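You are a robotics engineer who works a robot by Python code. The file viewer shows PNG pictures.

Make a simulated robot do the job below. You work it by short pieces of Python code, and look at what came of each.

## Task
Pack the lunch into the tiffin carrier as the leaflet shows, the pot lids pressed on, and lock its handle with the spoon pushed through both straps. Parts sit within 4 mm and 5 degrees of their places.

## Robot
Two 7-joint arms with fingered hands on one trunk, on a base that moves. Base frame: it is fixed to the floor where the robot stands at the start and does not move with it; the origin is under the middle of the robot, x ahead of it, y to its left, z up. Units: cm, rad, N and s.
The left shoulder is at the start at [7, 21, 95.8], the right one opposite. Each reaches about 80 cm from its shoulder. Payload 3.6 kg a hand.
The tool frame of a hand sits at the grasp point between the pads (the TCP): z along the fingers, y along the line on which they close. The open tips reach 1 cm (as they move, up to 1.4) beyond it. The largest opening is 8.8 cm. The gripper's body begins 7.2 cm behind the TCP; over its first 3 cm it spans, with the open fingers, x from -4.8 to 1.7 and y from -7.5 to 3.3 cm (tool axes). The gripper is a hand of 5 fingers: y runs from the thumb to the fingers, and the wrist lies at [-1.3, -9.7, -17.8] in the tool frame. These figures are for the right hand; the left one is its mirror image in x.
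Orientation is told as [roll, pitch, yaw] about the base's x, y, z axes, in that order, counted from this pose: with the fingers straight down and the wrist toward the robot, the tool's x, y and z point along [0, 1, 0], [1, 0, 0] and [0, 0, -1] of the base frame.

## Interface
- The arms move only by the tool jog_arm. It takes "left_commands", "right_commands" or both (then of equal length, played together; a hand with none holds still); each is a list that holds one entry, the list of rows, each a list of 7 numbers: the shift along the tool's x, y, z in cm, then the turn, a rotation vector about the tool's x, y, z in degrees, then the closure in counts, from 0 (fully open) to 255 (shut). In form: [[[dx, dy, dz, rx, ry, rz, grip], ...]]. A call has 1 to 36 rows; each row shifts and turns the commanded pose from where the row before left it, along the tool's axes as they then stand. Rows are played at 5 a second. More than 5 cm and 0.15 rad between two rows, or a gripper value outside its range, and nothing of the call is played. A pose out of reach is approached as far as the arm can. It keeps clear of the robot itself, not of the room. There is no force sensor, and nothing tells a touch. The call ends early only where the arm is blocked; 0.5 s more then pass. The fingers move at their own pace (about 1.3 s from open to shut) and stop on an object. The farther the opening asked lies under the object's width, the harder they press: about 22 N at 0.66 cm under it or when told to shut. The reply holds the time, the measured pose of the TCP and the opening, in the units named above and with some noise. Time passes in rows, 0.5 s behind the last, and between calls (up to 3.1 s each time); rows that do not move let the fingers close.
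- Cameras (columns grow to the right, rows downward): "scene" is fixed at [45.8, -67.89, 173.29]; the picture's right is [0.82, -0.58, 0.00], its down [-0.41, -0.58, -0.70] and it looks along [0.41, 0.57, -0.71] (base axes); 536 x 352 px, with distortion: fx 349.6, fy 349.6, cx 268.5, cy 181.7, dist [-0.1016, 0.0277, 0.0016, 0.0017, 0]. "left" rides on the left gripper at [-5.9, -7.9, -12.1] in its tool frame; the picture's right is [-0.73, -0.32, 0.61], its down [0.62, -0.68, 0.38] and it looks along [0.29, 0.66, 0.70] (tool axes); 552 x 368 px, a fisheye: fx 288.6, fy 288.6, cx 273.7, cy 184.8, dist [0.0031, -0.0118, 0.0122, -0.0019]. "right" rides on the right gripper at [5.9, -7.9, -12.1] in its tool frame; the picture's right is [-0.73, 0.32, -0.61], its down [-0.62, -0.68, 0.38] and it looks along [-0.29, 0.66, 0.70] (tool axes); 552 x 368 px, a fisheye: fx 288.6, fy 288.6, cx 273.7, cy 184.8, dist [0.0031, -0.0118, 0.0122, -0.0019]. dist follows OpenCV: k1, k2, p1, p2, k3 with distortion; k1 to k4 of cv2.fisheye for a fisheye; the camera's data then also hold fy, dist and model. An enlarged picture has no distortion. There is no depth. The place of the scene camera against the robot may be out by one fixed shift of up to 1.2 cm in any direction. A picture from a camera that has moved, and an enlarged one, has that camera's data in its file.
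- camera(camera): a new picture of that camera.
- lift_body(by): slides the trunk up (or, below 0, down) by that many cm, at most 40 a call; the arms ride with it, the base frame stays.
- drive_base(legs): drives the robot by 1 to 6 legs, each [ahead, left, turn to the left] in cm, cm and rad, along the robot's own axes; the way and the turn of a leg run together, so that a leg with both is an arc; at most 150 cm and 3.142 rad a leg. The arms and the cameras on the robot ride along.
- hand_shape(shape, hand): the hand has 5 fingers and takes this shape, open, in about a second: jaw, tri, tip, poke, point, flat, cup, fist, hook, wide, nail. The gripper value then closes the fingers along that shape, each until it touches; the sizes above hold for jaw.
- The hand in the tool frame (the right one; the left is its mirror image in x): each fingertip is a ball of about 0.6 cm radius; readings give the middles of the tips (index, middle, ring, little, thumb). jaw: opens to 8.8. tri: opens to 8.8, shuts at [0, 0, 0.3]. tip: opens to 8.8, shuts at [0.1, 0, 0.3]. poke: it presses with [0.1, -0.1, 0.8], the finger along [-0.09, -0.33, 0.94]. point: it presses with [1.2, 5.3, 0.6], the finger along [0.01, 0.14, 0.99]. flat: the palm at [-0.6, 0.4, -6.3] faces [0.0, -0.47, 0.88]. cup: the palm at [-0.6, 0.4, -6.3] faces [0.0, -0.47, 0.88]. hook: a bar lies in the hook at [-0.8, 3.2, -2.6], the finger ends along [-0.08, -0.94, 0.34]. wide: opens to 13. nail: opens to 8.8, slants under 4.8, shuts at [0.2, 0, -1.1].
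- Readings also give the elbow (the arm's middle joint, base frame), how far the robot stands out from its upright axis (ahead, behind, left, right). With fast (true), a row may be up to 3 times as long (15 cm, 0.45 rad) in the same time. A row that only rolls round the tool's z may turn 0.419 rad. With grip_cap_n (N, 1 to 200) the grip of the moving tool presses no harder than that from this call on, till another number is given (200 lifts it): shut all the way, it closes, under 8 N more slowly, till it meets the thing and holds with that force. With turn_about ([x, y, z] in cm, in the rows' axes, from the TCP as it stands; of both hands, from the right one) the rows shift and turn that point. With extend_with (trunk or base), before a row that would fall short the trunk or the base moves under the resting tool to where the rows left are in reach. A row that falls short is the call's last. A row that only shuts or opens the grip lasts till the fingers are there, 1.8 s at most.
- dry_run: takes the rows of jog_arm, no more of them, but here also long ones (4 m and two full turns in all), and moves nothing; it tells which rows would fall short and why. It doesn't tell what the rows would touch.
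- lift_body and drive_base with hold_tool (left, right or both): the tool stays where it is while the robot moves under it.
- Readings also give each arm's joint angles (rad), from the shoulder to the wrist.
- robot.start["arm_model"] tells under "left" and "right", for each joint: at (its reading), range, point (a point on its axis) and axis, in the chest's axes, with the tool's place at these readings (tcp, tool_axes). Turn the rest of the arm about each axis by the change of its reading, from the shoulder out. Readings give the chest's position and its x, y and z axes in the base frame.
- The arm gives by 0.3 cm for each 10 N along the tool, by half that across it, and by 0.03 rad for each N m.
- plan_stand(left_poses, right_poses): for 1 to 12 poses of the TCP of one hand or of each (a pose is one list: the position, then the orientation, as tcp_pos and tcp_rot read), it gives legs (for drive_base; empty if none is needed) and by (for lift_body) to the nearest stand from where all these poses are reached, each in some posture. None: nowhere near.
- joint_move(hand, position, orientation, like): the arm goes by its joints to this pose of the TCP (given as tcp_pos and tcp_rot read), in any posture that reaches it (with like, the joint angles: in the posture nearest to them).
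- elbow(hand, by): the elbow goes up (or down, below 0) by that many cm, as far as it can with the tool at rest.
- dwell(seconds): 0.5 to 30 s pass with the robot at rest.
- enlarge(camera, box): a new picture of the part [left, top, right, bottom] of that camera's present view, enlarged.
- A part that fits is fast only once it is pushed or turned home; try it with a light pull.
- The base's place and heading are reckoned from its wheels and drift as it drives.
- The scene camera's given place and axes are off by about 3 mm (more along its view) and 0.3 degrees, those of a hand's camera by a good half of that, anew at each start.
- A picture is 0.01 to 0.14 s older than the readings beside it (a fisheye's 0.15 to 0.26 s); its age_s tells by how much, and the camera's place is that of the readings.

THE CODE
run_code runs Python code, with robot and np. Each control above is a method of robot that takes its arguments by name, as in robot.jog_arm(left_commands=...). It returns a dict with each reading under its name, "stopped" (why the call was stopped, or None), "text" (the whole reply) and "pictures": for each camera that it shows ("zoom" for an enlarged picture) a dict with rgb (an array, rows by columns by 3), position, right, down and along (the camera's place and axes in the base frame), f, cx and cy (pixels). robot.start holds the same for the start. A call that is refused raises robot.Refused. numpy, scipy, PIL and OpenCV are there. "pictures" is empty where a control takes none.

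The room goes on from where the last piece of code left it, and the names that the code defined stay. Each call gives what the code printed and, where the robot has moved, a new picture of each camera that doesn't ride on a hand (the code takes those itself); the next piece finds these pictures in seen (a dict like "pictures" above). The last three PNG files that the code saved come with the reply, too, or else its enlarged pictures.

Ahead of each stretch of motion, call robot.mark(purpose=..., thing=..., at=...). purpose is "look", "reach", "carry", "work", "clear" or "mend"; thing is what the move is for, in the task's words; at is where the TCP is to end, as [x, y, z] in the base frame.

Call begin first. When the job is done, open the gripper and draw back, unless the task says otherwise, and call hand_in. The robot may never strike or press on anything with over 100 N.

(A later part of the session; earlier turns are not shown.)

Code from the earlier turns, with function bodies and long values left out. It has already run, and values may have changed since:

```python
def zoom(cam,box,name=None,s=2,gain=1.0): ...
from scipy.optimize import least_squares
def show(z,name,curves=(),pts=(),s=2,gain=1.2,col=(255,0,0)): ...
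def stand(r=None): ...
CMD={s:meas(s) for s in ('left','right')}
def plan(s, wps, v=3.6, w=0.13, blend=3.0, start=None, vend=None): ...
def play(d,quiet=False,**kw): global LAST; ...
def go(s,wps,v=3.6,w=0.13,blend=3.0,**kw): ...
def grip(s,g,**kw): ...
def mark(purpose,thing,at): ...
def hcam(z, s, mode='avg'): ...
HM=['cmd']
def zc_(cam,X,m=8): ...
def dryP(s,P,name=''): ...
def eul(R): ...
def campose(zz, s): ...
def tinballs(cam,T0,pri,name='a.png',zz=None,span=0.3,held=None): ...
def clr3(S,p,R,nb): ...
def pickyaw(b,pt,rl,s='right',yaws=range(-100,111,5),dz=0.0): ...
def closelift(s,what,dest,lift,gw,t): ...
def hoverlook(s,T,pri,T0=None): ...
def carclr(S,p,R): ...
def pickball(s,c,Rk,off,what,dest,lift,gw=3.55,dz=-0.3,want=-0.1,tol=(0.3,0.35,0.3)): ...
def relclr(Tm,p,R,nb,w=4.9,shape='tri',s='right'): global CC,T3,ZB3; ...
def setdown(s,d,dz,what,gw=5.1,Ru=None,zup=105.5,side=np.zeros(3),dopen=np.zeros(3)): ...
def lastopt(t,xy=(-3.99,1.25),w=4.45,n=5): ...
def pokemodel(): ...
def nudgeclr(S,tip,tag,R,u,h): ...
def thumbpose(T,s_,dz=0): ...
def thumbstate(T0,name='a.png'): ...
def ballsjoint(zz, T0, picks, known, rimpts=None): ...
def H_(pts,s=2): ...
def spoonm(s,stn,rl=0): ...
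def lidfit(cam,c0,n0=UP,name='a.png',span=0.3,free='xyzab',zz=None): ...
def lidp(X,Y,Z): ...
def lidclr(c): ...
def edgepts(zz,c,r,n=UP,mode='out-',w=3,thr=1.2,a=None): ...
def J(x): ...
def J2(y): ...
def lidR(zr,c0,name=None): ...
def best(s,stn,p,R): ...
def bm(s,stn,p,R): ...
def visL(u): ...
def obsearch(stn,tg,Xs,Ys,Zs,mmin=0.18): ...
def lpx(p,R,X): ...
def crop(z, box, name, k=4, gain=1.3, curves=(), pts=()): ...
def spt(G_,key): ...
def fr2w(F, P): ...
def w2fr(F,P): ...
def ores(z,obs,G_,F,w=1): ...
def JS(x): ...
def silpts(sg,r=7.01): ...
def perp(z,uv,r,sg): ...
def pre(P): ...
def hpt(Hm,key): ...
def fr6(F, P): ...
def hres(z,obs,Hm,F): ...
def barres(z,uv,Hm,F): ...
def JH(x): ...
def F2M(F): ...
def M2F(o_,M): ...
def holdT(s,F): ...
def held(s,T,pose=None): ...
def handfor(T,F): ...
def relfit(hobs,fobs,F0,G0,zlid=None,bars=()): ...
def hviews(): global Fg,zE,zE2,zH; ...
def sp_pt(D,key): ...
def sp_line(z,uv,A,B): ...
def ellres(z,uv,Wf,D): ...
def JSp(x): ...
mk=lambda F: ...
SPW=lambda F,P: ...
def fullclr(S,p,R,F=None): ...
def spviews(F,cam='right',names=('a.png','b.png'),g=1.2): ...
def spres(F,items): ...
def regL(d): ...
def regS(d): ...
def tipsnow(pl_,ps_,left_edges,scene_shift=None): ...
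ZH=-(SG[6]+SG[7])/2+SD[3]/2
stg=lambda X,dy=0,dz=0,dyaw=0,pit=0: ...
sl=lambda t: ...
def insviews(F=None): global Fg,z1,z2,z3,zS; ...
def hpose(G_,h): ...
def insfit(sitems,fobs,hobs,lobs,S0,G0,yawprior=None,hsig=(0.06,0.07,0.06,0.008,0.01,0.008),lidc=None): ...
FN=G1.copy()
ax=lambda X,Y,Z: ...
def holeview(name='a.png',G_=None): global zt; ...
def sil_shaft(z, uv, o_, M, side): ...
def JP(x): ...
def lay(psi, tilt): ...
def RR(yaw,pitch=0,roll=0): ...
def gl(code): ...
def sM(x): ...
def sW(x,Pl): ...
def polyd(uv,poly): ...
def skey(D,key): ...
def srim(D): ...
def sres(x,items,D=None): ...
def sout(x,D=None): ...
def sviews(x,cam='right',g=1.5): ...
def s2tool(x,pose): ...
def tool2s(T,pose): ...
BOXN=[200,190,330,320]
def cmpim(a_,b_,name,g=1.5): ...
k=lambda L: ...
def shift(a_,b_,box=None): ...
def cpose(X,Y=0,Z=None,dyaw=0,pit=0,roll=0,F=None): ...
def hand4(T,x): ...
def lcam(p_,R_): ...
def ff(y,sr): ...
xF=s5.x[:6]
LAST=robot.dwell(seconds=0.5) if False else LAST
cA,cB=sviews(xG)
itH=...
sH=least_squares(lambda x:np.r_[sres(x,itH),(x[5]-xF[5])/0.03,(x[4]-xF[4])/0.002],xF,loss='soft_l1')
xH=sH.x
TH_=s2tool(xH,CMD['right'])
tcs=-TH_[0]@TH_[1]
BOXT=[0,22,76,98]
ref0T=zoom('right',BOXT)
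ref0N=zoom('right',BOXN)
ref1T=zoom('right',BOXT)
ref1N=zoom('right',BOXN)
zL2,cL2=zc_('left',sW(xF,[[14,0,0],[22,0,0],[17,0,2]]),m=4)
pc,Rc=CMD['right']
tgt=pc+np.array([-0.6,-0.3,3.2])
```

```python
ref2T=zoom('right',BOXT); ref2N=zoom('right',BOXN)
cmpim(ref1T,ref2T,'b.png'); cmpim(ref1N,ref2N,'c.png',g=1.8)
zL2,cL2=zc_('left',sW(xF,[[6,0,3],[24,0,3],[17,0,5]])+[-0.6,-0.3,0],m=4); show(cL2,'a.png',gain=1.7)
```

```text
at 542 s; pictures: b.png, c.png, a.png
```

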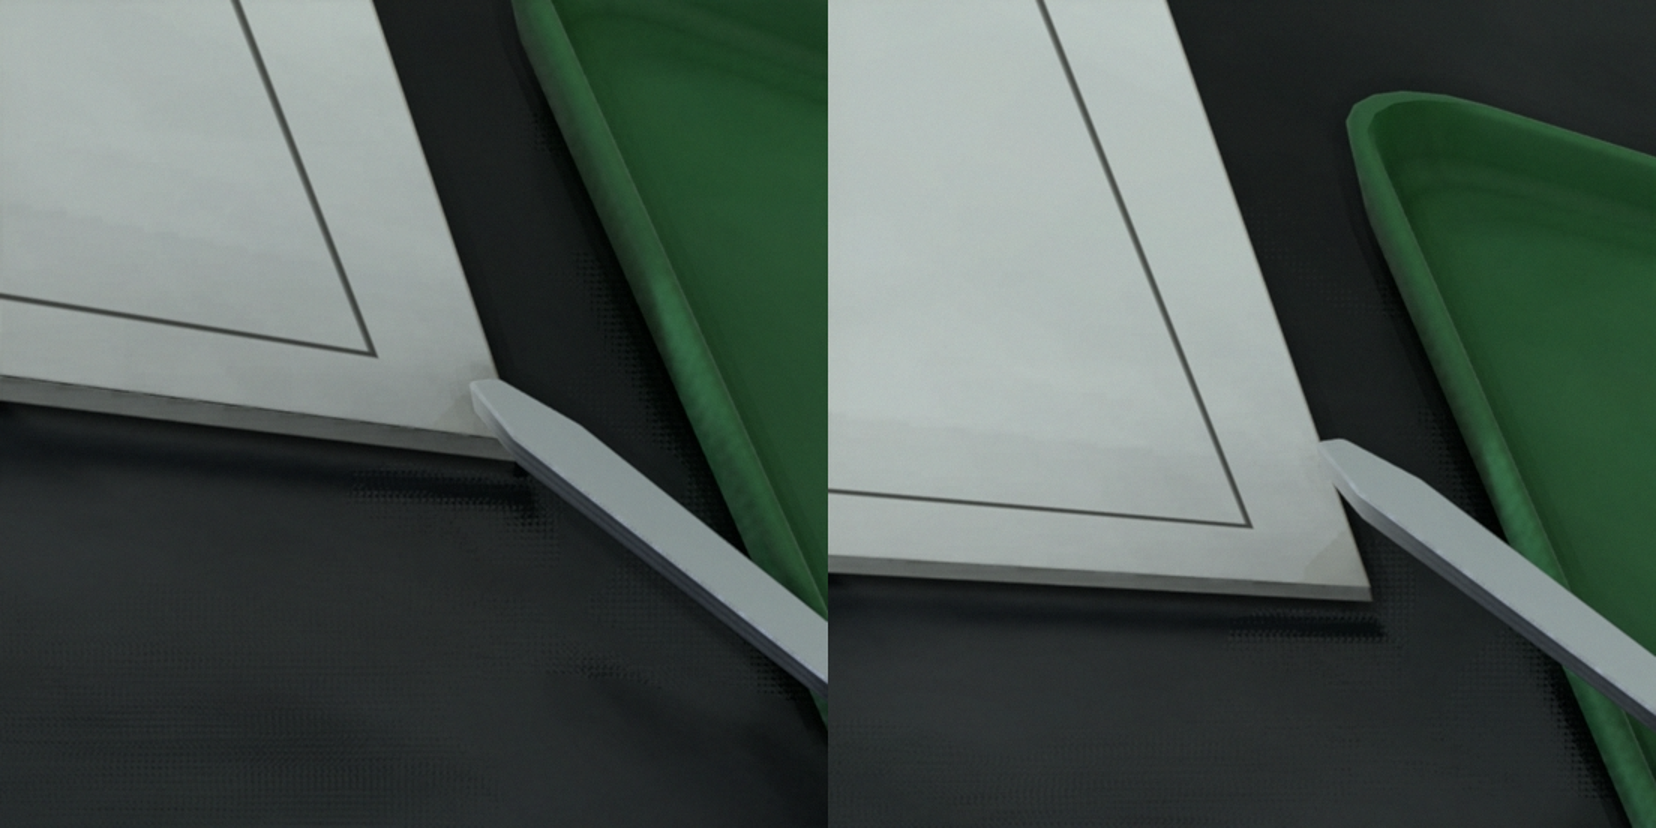

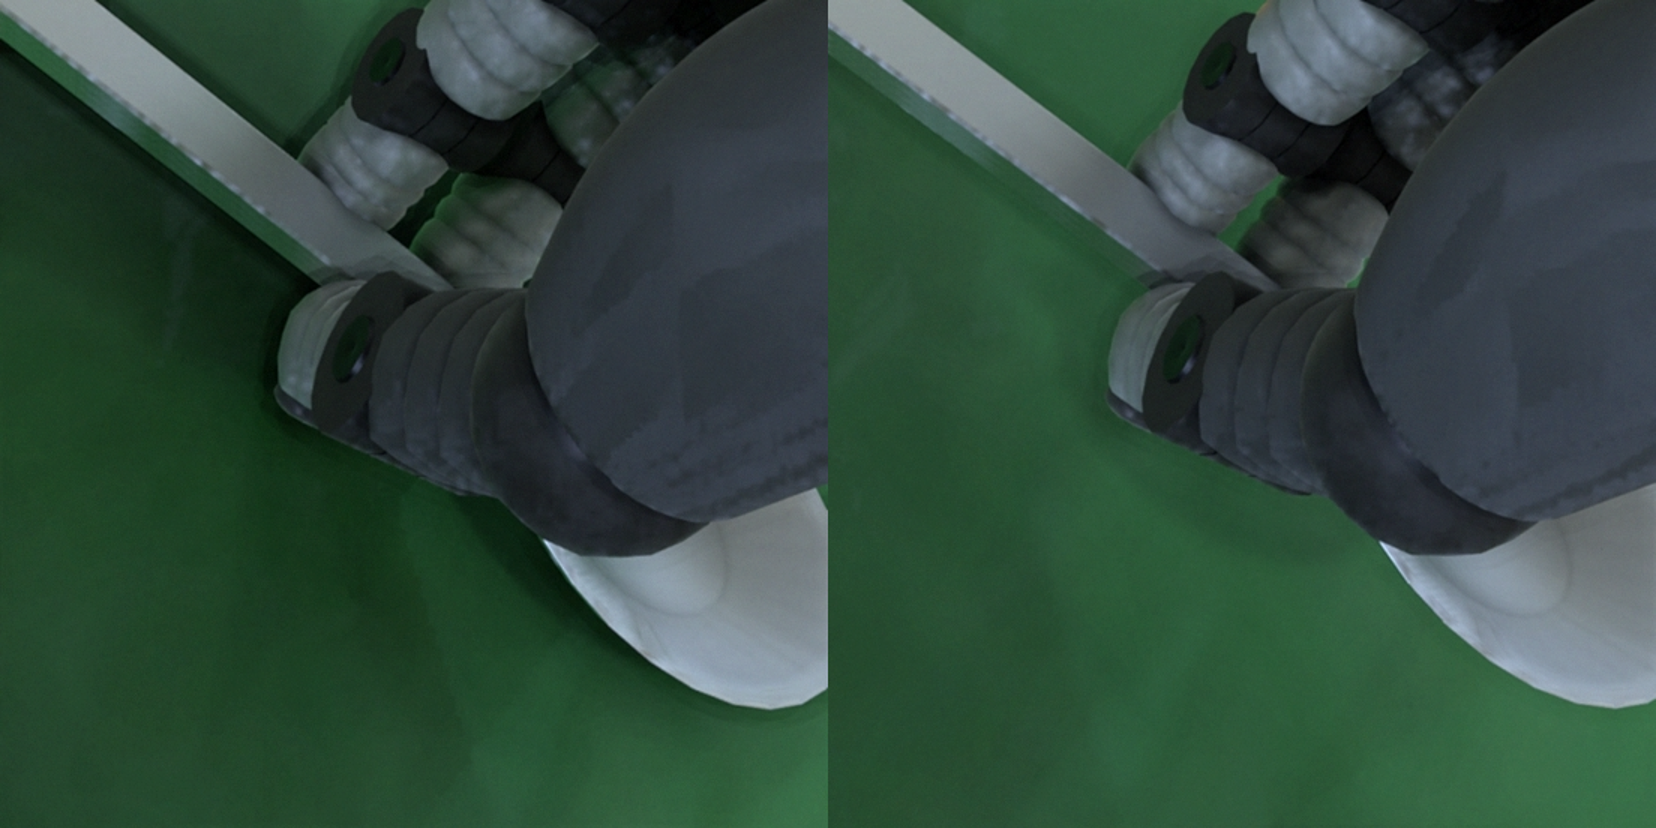

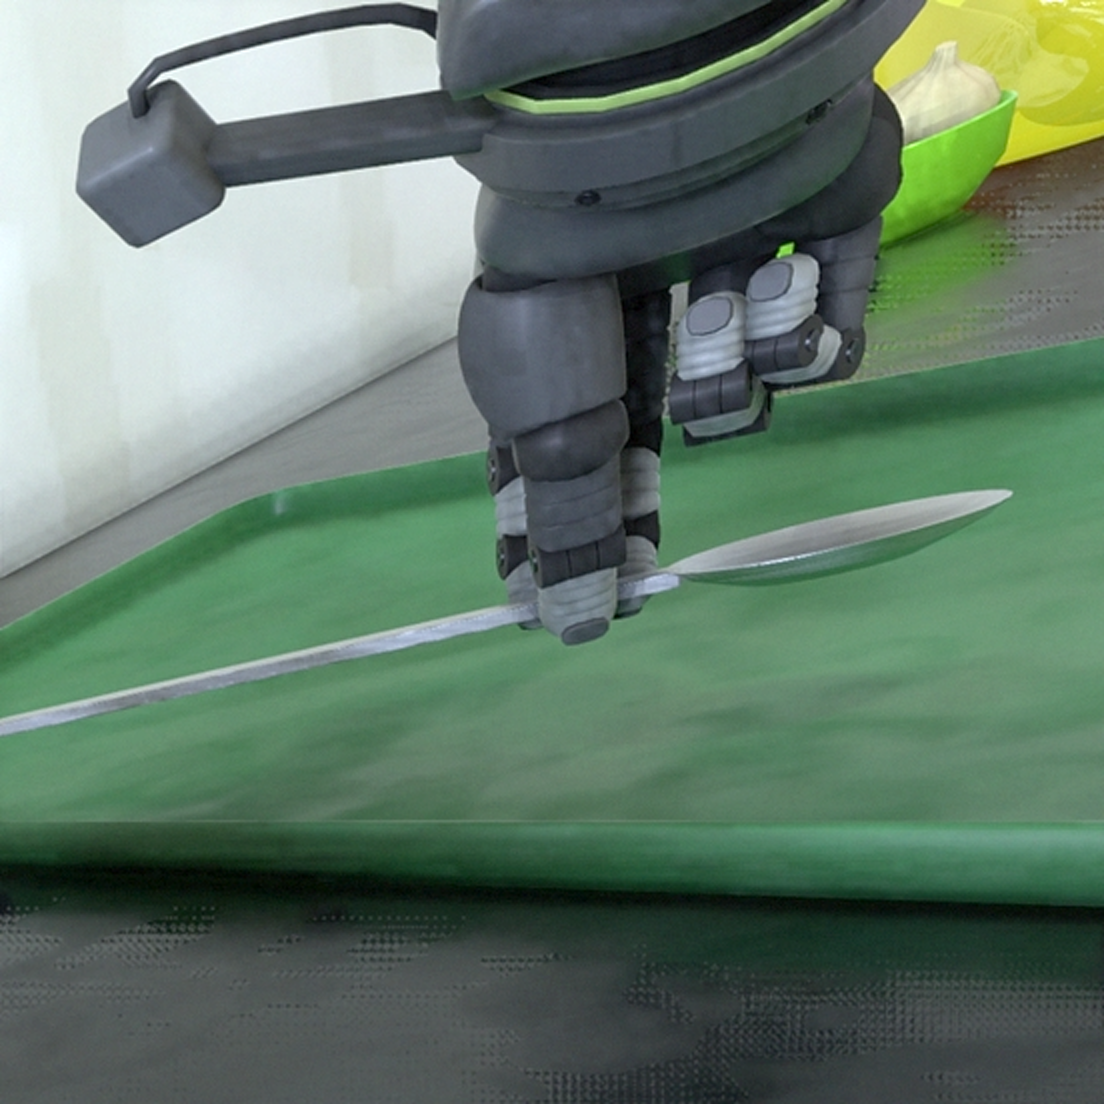

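```python
cT,cN=hcam(ref2T,'right',HM[0]),hcam(ref2N,'right',HM[0])
k=lambda L:[(a_*4/3,b_*4/3) for a_,b_ in L]
itI=[(cT,'p','btT',k([(514,438)]),0.3),(cT,'p','ftT',k([(490,443)]),0.2),(cT,'p','btS',k([(590,476)]),0.3),(cT,'p','ftS',k([(534,495)]),0.2),(cT,'p','fbS',k([(539,518)]),0.2),
(cT,'e','bt',k([(826,657)]),0.6),(cT,'e','ft',k([(826,708)]),0.3),(cT,'e','fb',k([(826,727)]),0.5),
(cN,'e','bt',k([(77,2),(307,175),(447,287)]),0.5),(cN,'e','ft',k([(2,27),(332,268)]),0.3),
(cN,'b',None,k([(552,541),(592,598),(652,655),(722,696),(787,708),(826,700)]),0.3)]
iLI=[(cL2,'e','bt',[(2,718),(250,661),(500,604)],.6),(cL2,'e','fb',[(2,735),(250,680),(500,624)],.6),(cL2,'b',None,[(1012,493),(700,558),(780,528),(880,505),(960,493),(720,570),(820,555),(920,530),(980,508)],.4)]
x0=tool2s(TH_,CMD['right'])
def ff(y): return np.r_[sres(y[:6],itI),sres(y[:6]+np.r_[y[6:9],0,0,0],iLI),y[6:9]/0.3,y[5]/0.15]
sI=least_squares(ff,np.r_[x0,0,0,0],loss='soft_l1'); xI=sI.x[:6]
print(x0[:3],np.degrees(x0[3:]));print(xI[:3],np.degrees(xI[3:]),sI.x[6:],np.round(sI.fun,1))
s_=least_squares(lambda x:np.r_[sres(x,itI),x[5]/0.15],x0,loss='soft_l1'); print('right only',s_.x[:3],np.degrees(s_.x[3:]))
TI=s2tool(xI,CMD['right']); print(TI,-TI[0]@TI[1])
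for t_ in (0,1,4): print('tip in spoon',np.round((np.array(LAST['right_fingertips'][t_])-TI[0])@TI[1],2))
pv,Rv=hand4(TI,cpose(15.0,0,ZH)); pe,Re_=hand4(TI,cpose(10.3,0,ZH+0.05))
pc,Rc=CMD['right']
PR=plan('right',[(pc+[-1.2,-0.2,3.5],Rc,255),(pv,Rv,255),(pe,Re_,255)],v=2.0,w=0.085,blend=2.0)
print(len(PR),pe,np.degrees(eul(Re_)))
for p_,R_,g_ in PR[::2]+[PR[-1]]:
    t_=p_+R_@TI[0]; print(np.round(p_,1),np.round(t_,1),np.round(np.ravel(w2fr(FN,t_[None])),1),round(bm('right',stand(),p_,R_),2))
dryP('right',PR,'R')
```

```text
[108.772   4.261  90.692] [-50.109   3.316   3.849]
[109.497   3.406  89.887] [-54.078   0.557   3.799] [ 0.03   0.072 -0.208] [ 0.4  0.  -0.1 -0.1  0.8  0.6 -0.6 -0.5 -0.6 -0.2  0.8 -0.5 -1.1  0.  -0.3  1.4  0.2 -0.4 -0.4 -0.1 -0.1  0.  -0.1  0.1  0.2 -0.2 -0.4  0.3  0.1 -0.3 -0.1
 -1.   0.2  0.2 -0.   0.   0.5  0.3 -0.4  0.1  0.2 -0.7  0.4]
right only [109.433   3.403  89.95 ] [-53.9     0.881   3.857]
(array([17.067,  0.239,  0.893]), array([[-0.999, -0.017,  0.047],
       [-0.014,  0.998,  0.066],
       [-0.048,  0.065, -0.997]])) [17.091 -0.006  0.075]
tip in spoon [16.34  0.57 -0.24]
tip in spoon [17.83  0.55 -0.34]
tip in spoon [17.09 -0.95 -0.24]
21 [ 99.299   1.704 104.229] [ 2.69 -3.79 25.94]
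[95.3 -6.7 90.9] [109.1   3.3  90.9] [ 30.1   9.6 -15.1] 0.39
[94.9 -6.5 94. ] [107.8   4.7  94.1] [ 28.3   8.9 -11.9] 0.33
[95.7 -6.  95.3] [106.6   7.2  95.5] [ 25.6   8.9 -10.5] 0.31
[96.5 -5.5 96.6] [105.1   9.3  96.8] [23.   8.4 -9.2] 0.35
[97.4 -5.  97.9] [103.3  11.   98.1] [20.7  7.6 -7.9] 0.39
[98.2 -4.5 99.2] [101.4  12.3  99.4] [18.7  6.4 -6.6] 0.39
[ 99.   -4.  100.6] [ 99.4  13.1 100.7] [17.1  4.9 -5.3] 0.4
[ 99.8  -3.5 101.9] [ 97.4  13.5 102. ] [15.9  3.2 -4. ] 0.43
[100.7  -2.9 103.2] [ 95.4  13.3 103.2] [15.2  1.4 -2.8] 0.48
[100.5  -0.8 104.2] [ 93.2  14.6 104.1] [13.1  0.  -1.9] 0.49
[ 99.3   1.7 104.2] [ 92.   17.2 104.2] [10.3 -0.  -1.9] 0.44
[ 99.3   1.7 104.2] [ 92.   17.2 104.2] [10.3 -0.  -1.9] 0.44
dry R every row is in reach
at 542 s; pictures: scene
```

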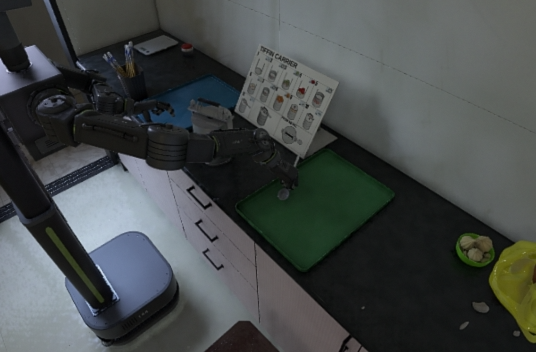

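```python
mark('carry','spoon',pe)
play({'right':PR})
print(LAST['right_fingertips'])
```

```text
t 547.0 stopped None chest [34.67, 42.08, 122.24]
  right [99.29, 1.52, 104.37] [2.8, -3.9, 25.8] w 0.2 q [1.66, 1.17, -1.73, 1.11, 2.02, -0.89, -0.55] elb [60.86, -3.38, 123.15]
  lag [-0.01 -0.18  0.14] [ 0.1  -0.07 -0.1 ]
[[0.73, 0.56, 0.39], [-0.77, 0.52, 0.41], [-2.09, -0.41, -5.55], [-3.1, -0.52, -5.96], [0.0, -0.96, 0.25]]
at 547 s; pictures: scene
```

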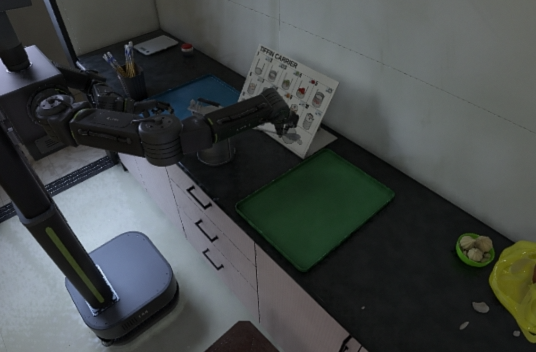

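```python
def CF(P_,F=None): return fr2w(FN if F is None else F,np.atleast_2d(np.array(P_,float)))
ref3N=zoom('right',BOXN)
zR3,cR3=zc_('right',CF([[6.5,-1.8,-3],[6.5,1.8,0.3],[12.5,0,-2],[9,-1.8,-3.2]]),m=6); show(cR3,'b.png',gain=1.5)
zL3,cL3=zc_('left',CF([[4,0,1],[4,0,-4],[17,0,-2]]),m=4); show(cL3,'a.png',gain=1.4)
cmpim(ref2N,ref3N,'c.png',g=1.8)
```

```text
at 547 s; pictures: b.png, a.png, c.png
```

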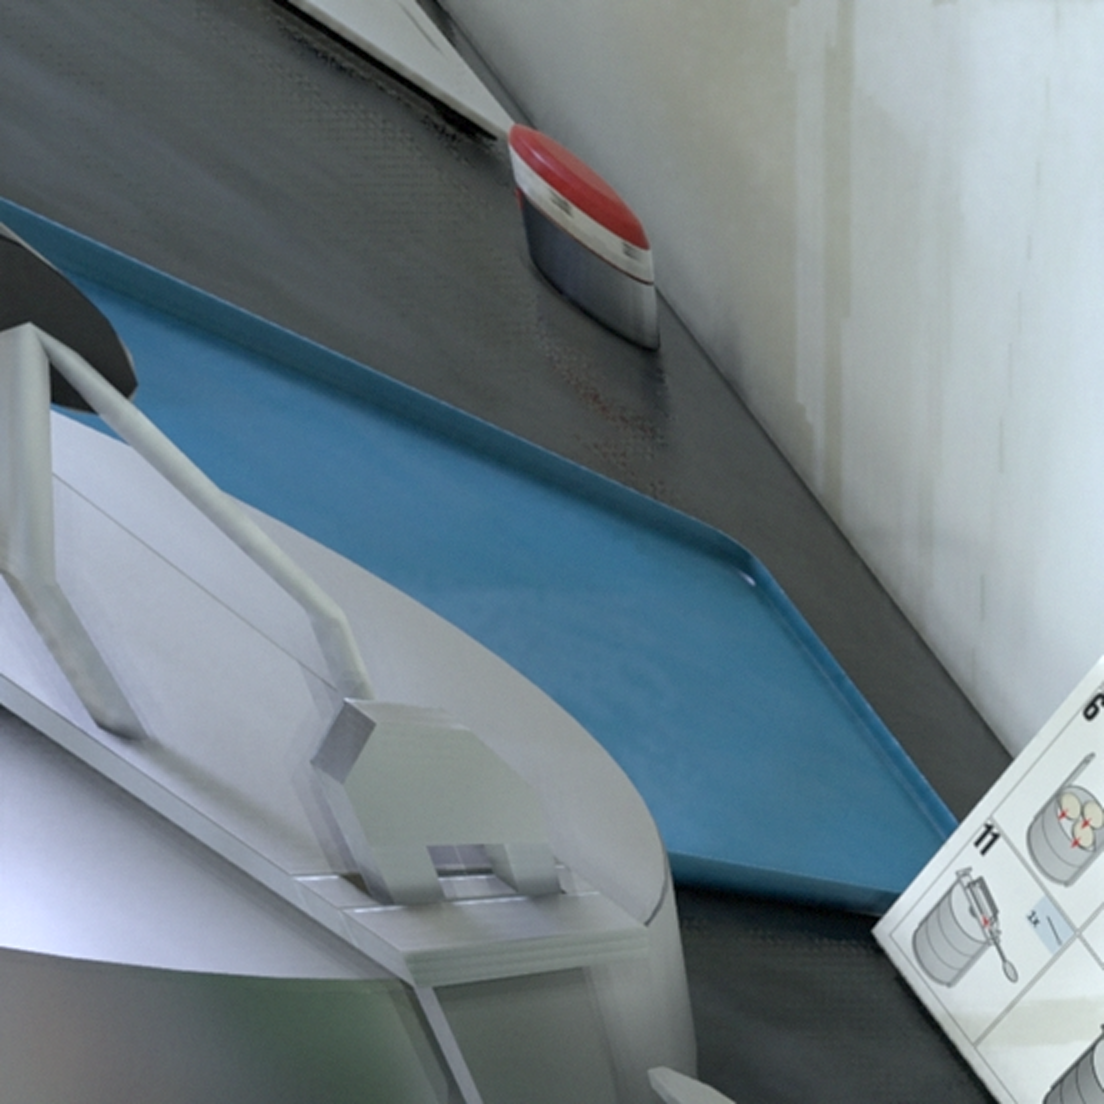

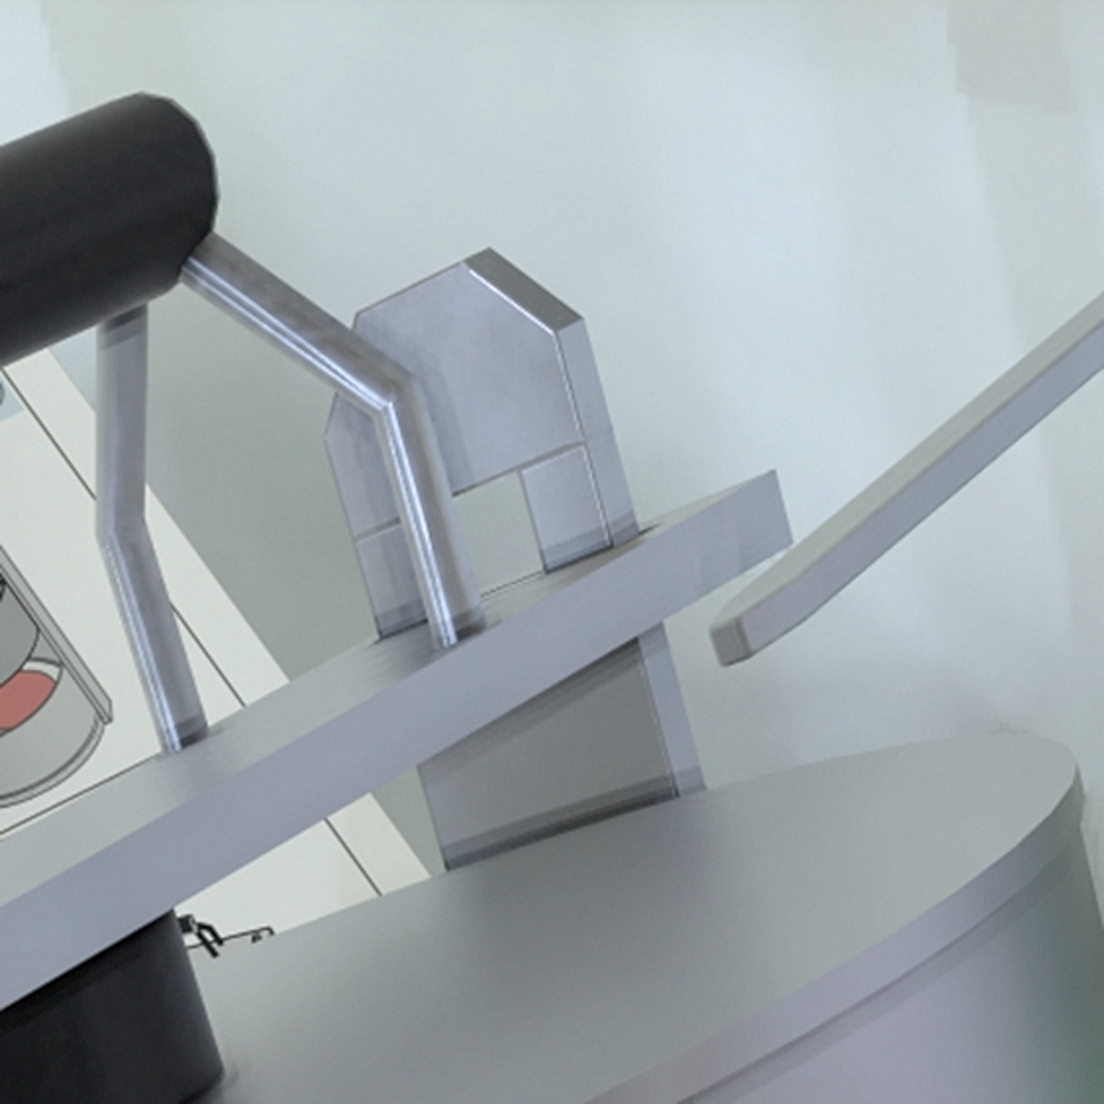

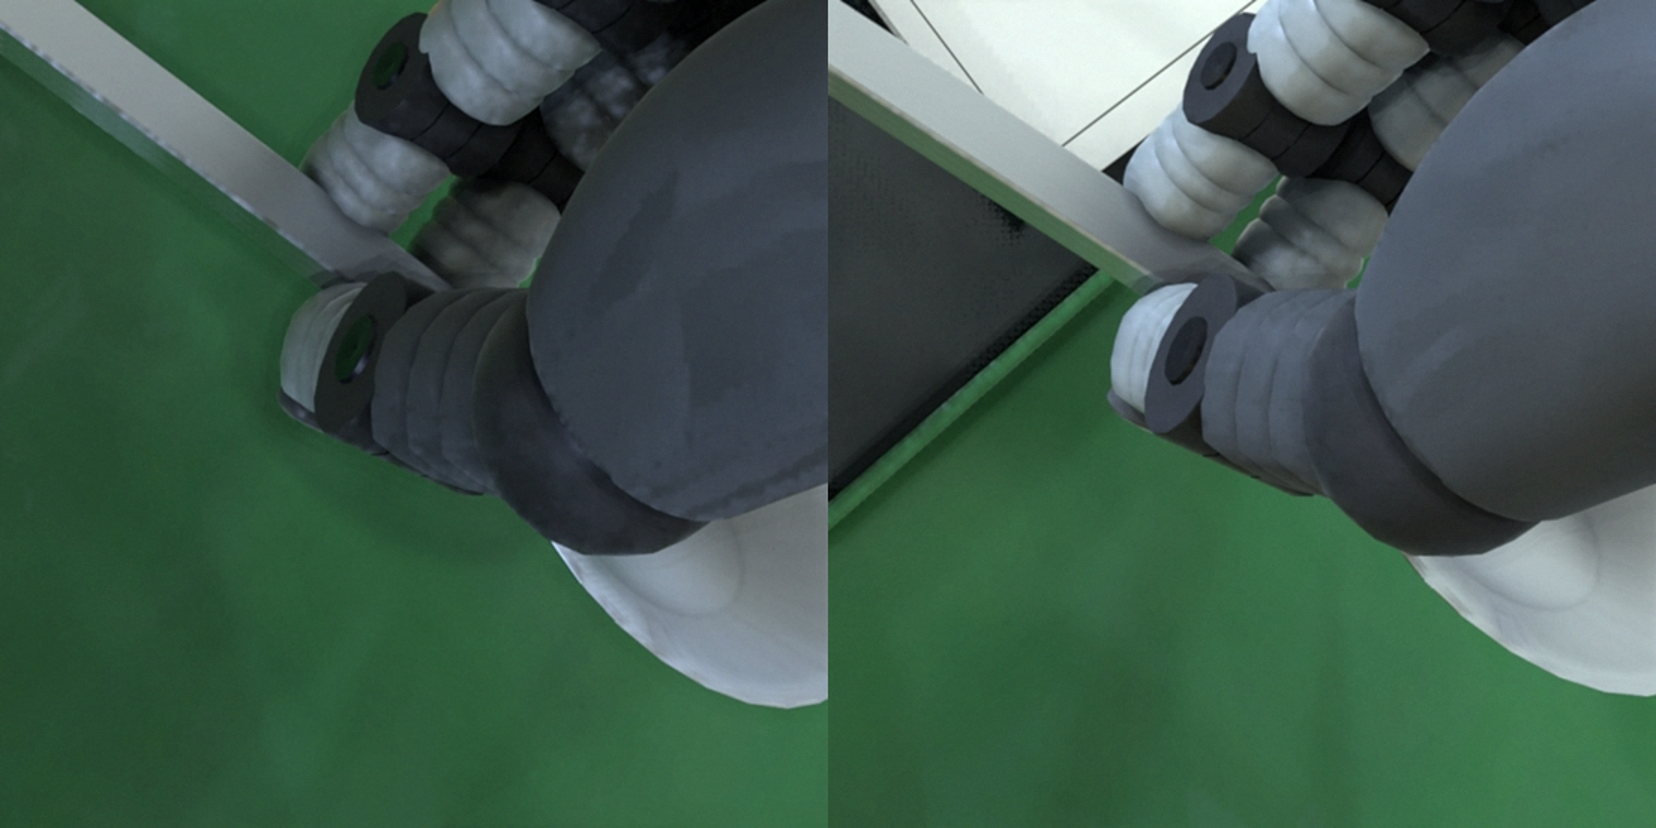

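```python
zR4,cR4=zc_('right',CF([[7,-1.8,-3],[7,1.2,0.3],[11.5,0,-3.8],[9,-1.8,-3.2]]),m=2); show(cR4,'b.png',gain=1.6)
cN=hcam(ref3N,'right',HM[0]); show(cN,'c.png',gain=1.6)
zL4,cL4=zc_('left',CF([[14,0,-3],[35,0,-1],[27,0,3]]),m=4); show(cL4,'a.png',gain=1.4)
```

```text
at 547 s; pictures: b.png, c.png, a.png
```

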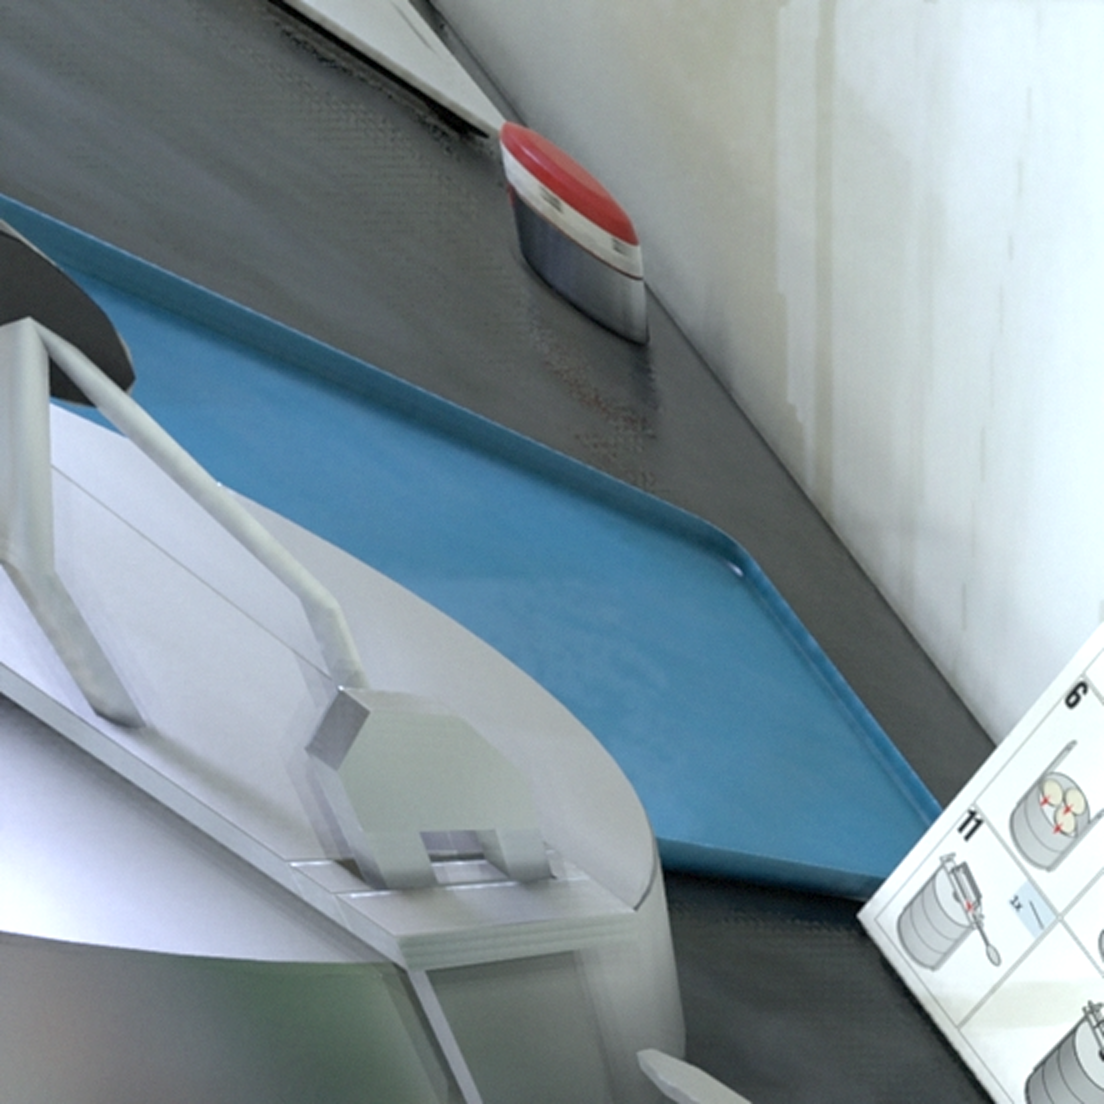

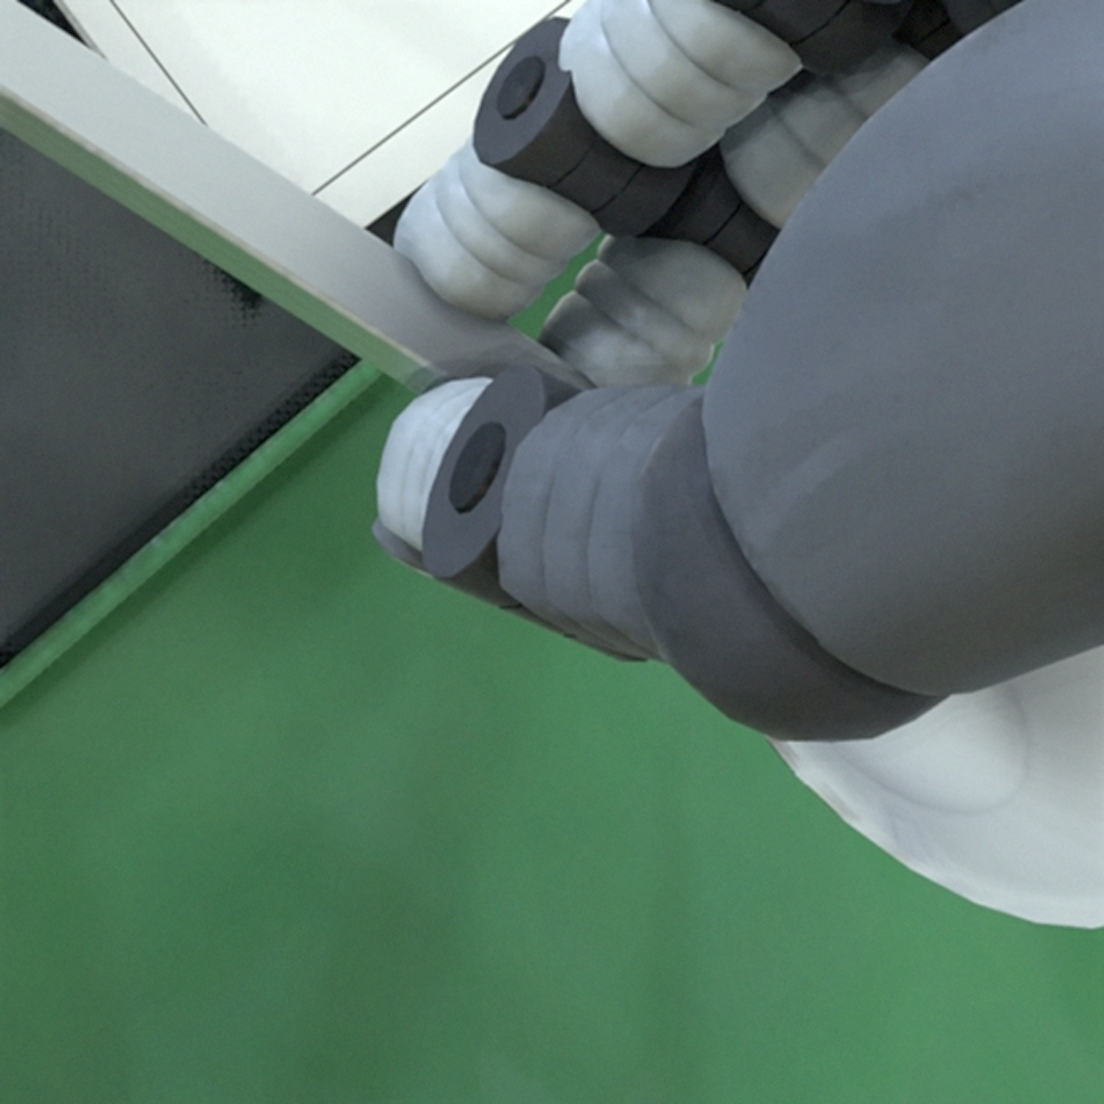

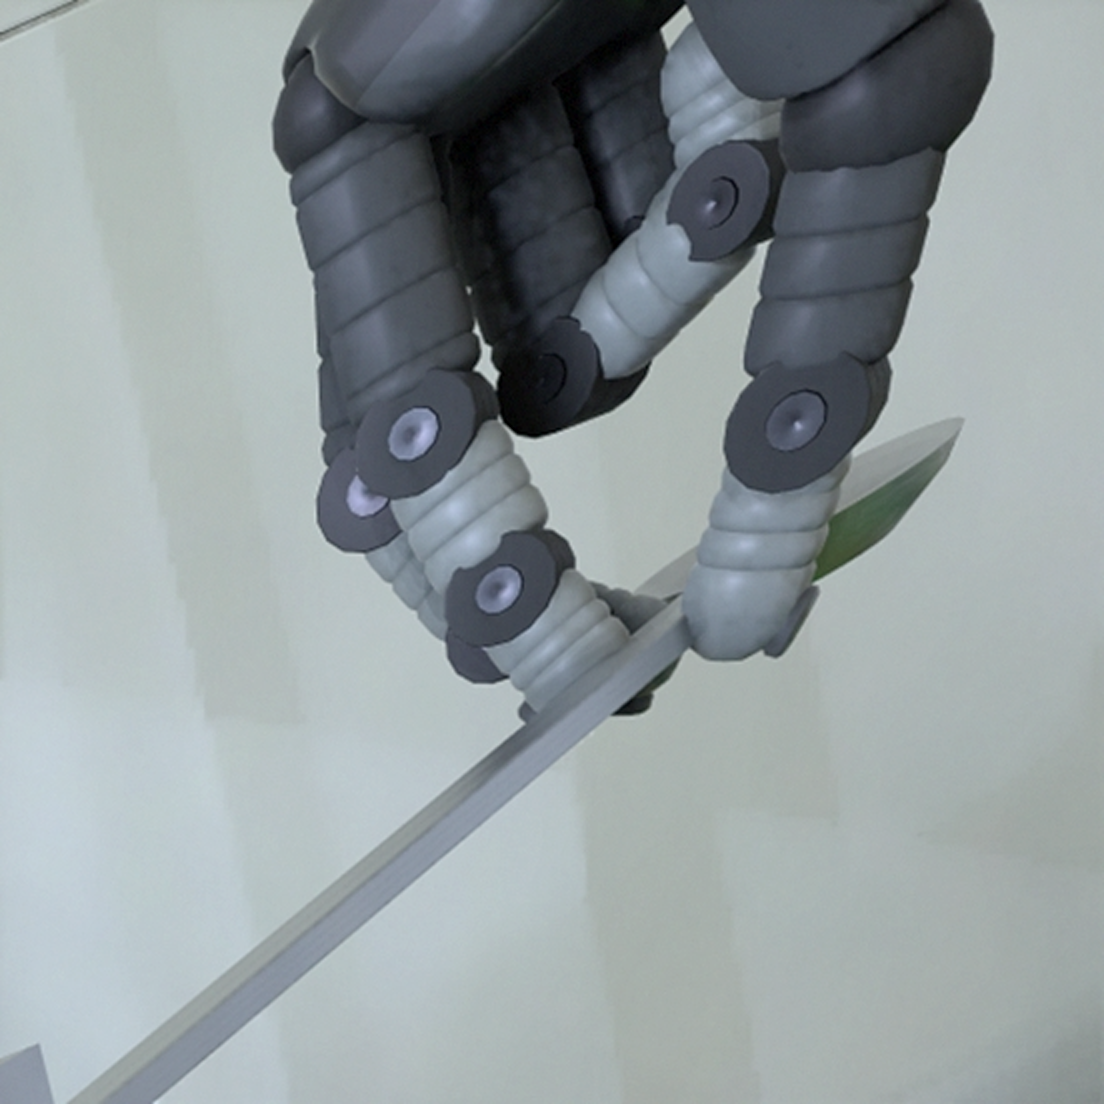

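```python
zR5=zoom('right',[0,40,76,116]); cR5=hcam(zR5,'right',HM[0]); show(cR5,'b.png',gain=1.7)
zL5,cL5=zc_('left',CF([[-9,-1.7,-3.2],[-9,1.7,-3.2],[-7,0,0.3],[-4,0,-2]]),m=4); show(cL5,'a.png',gain=1.4)
crop(cR4,[135,325,335,505],'c.png',k=5,gain=1.5)
```

```text
at 547 s; pictures: b.png, a.png, c.png
```

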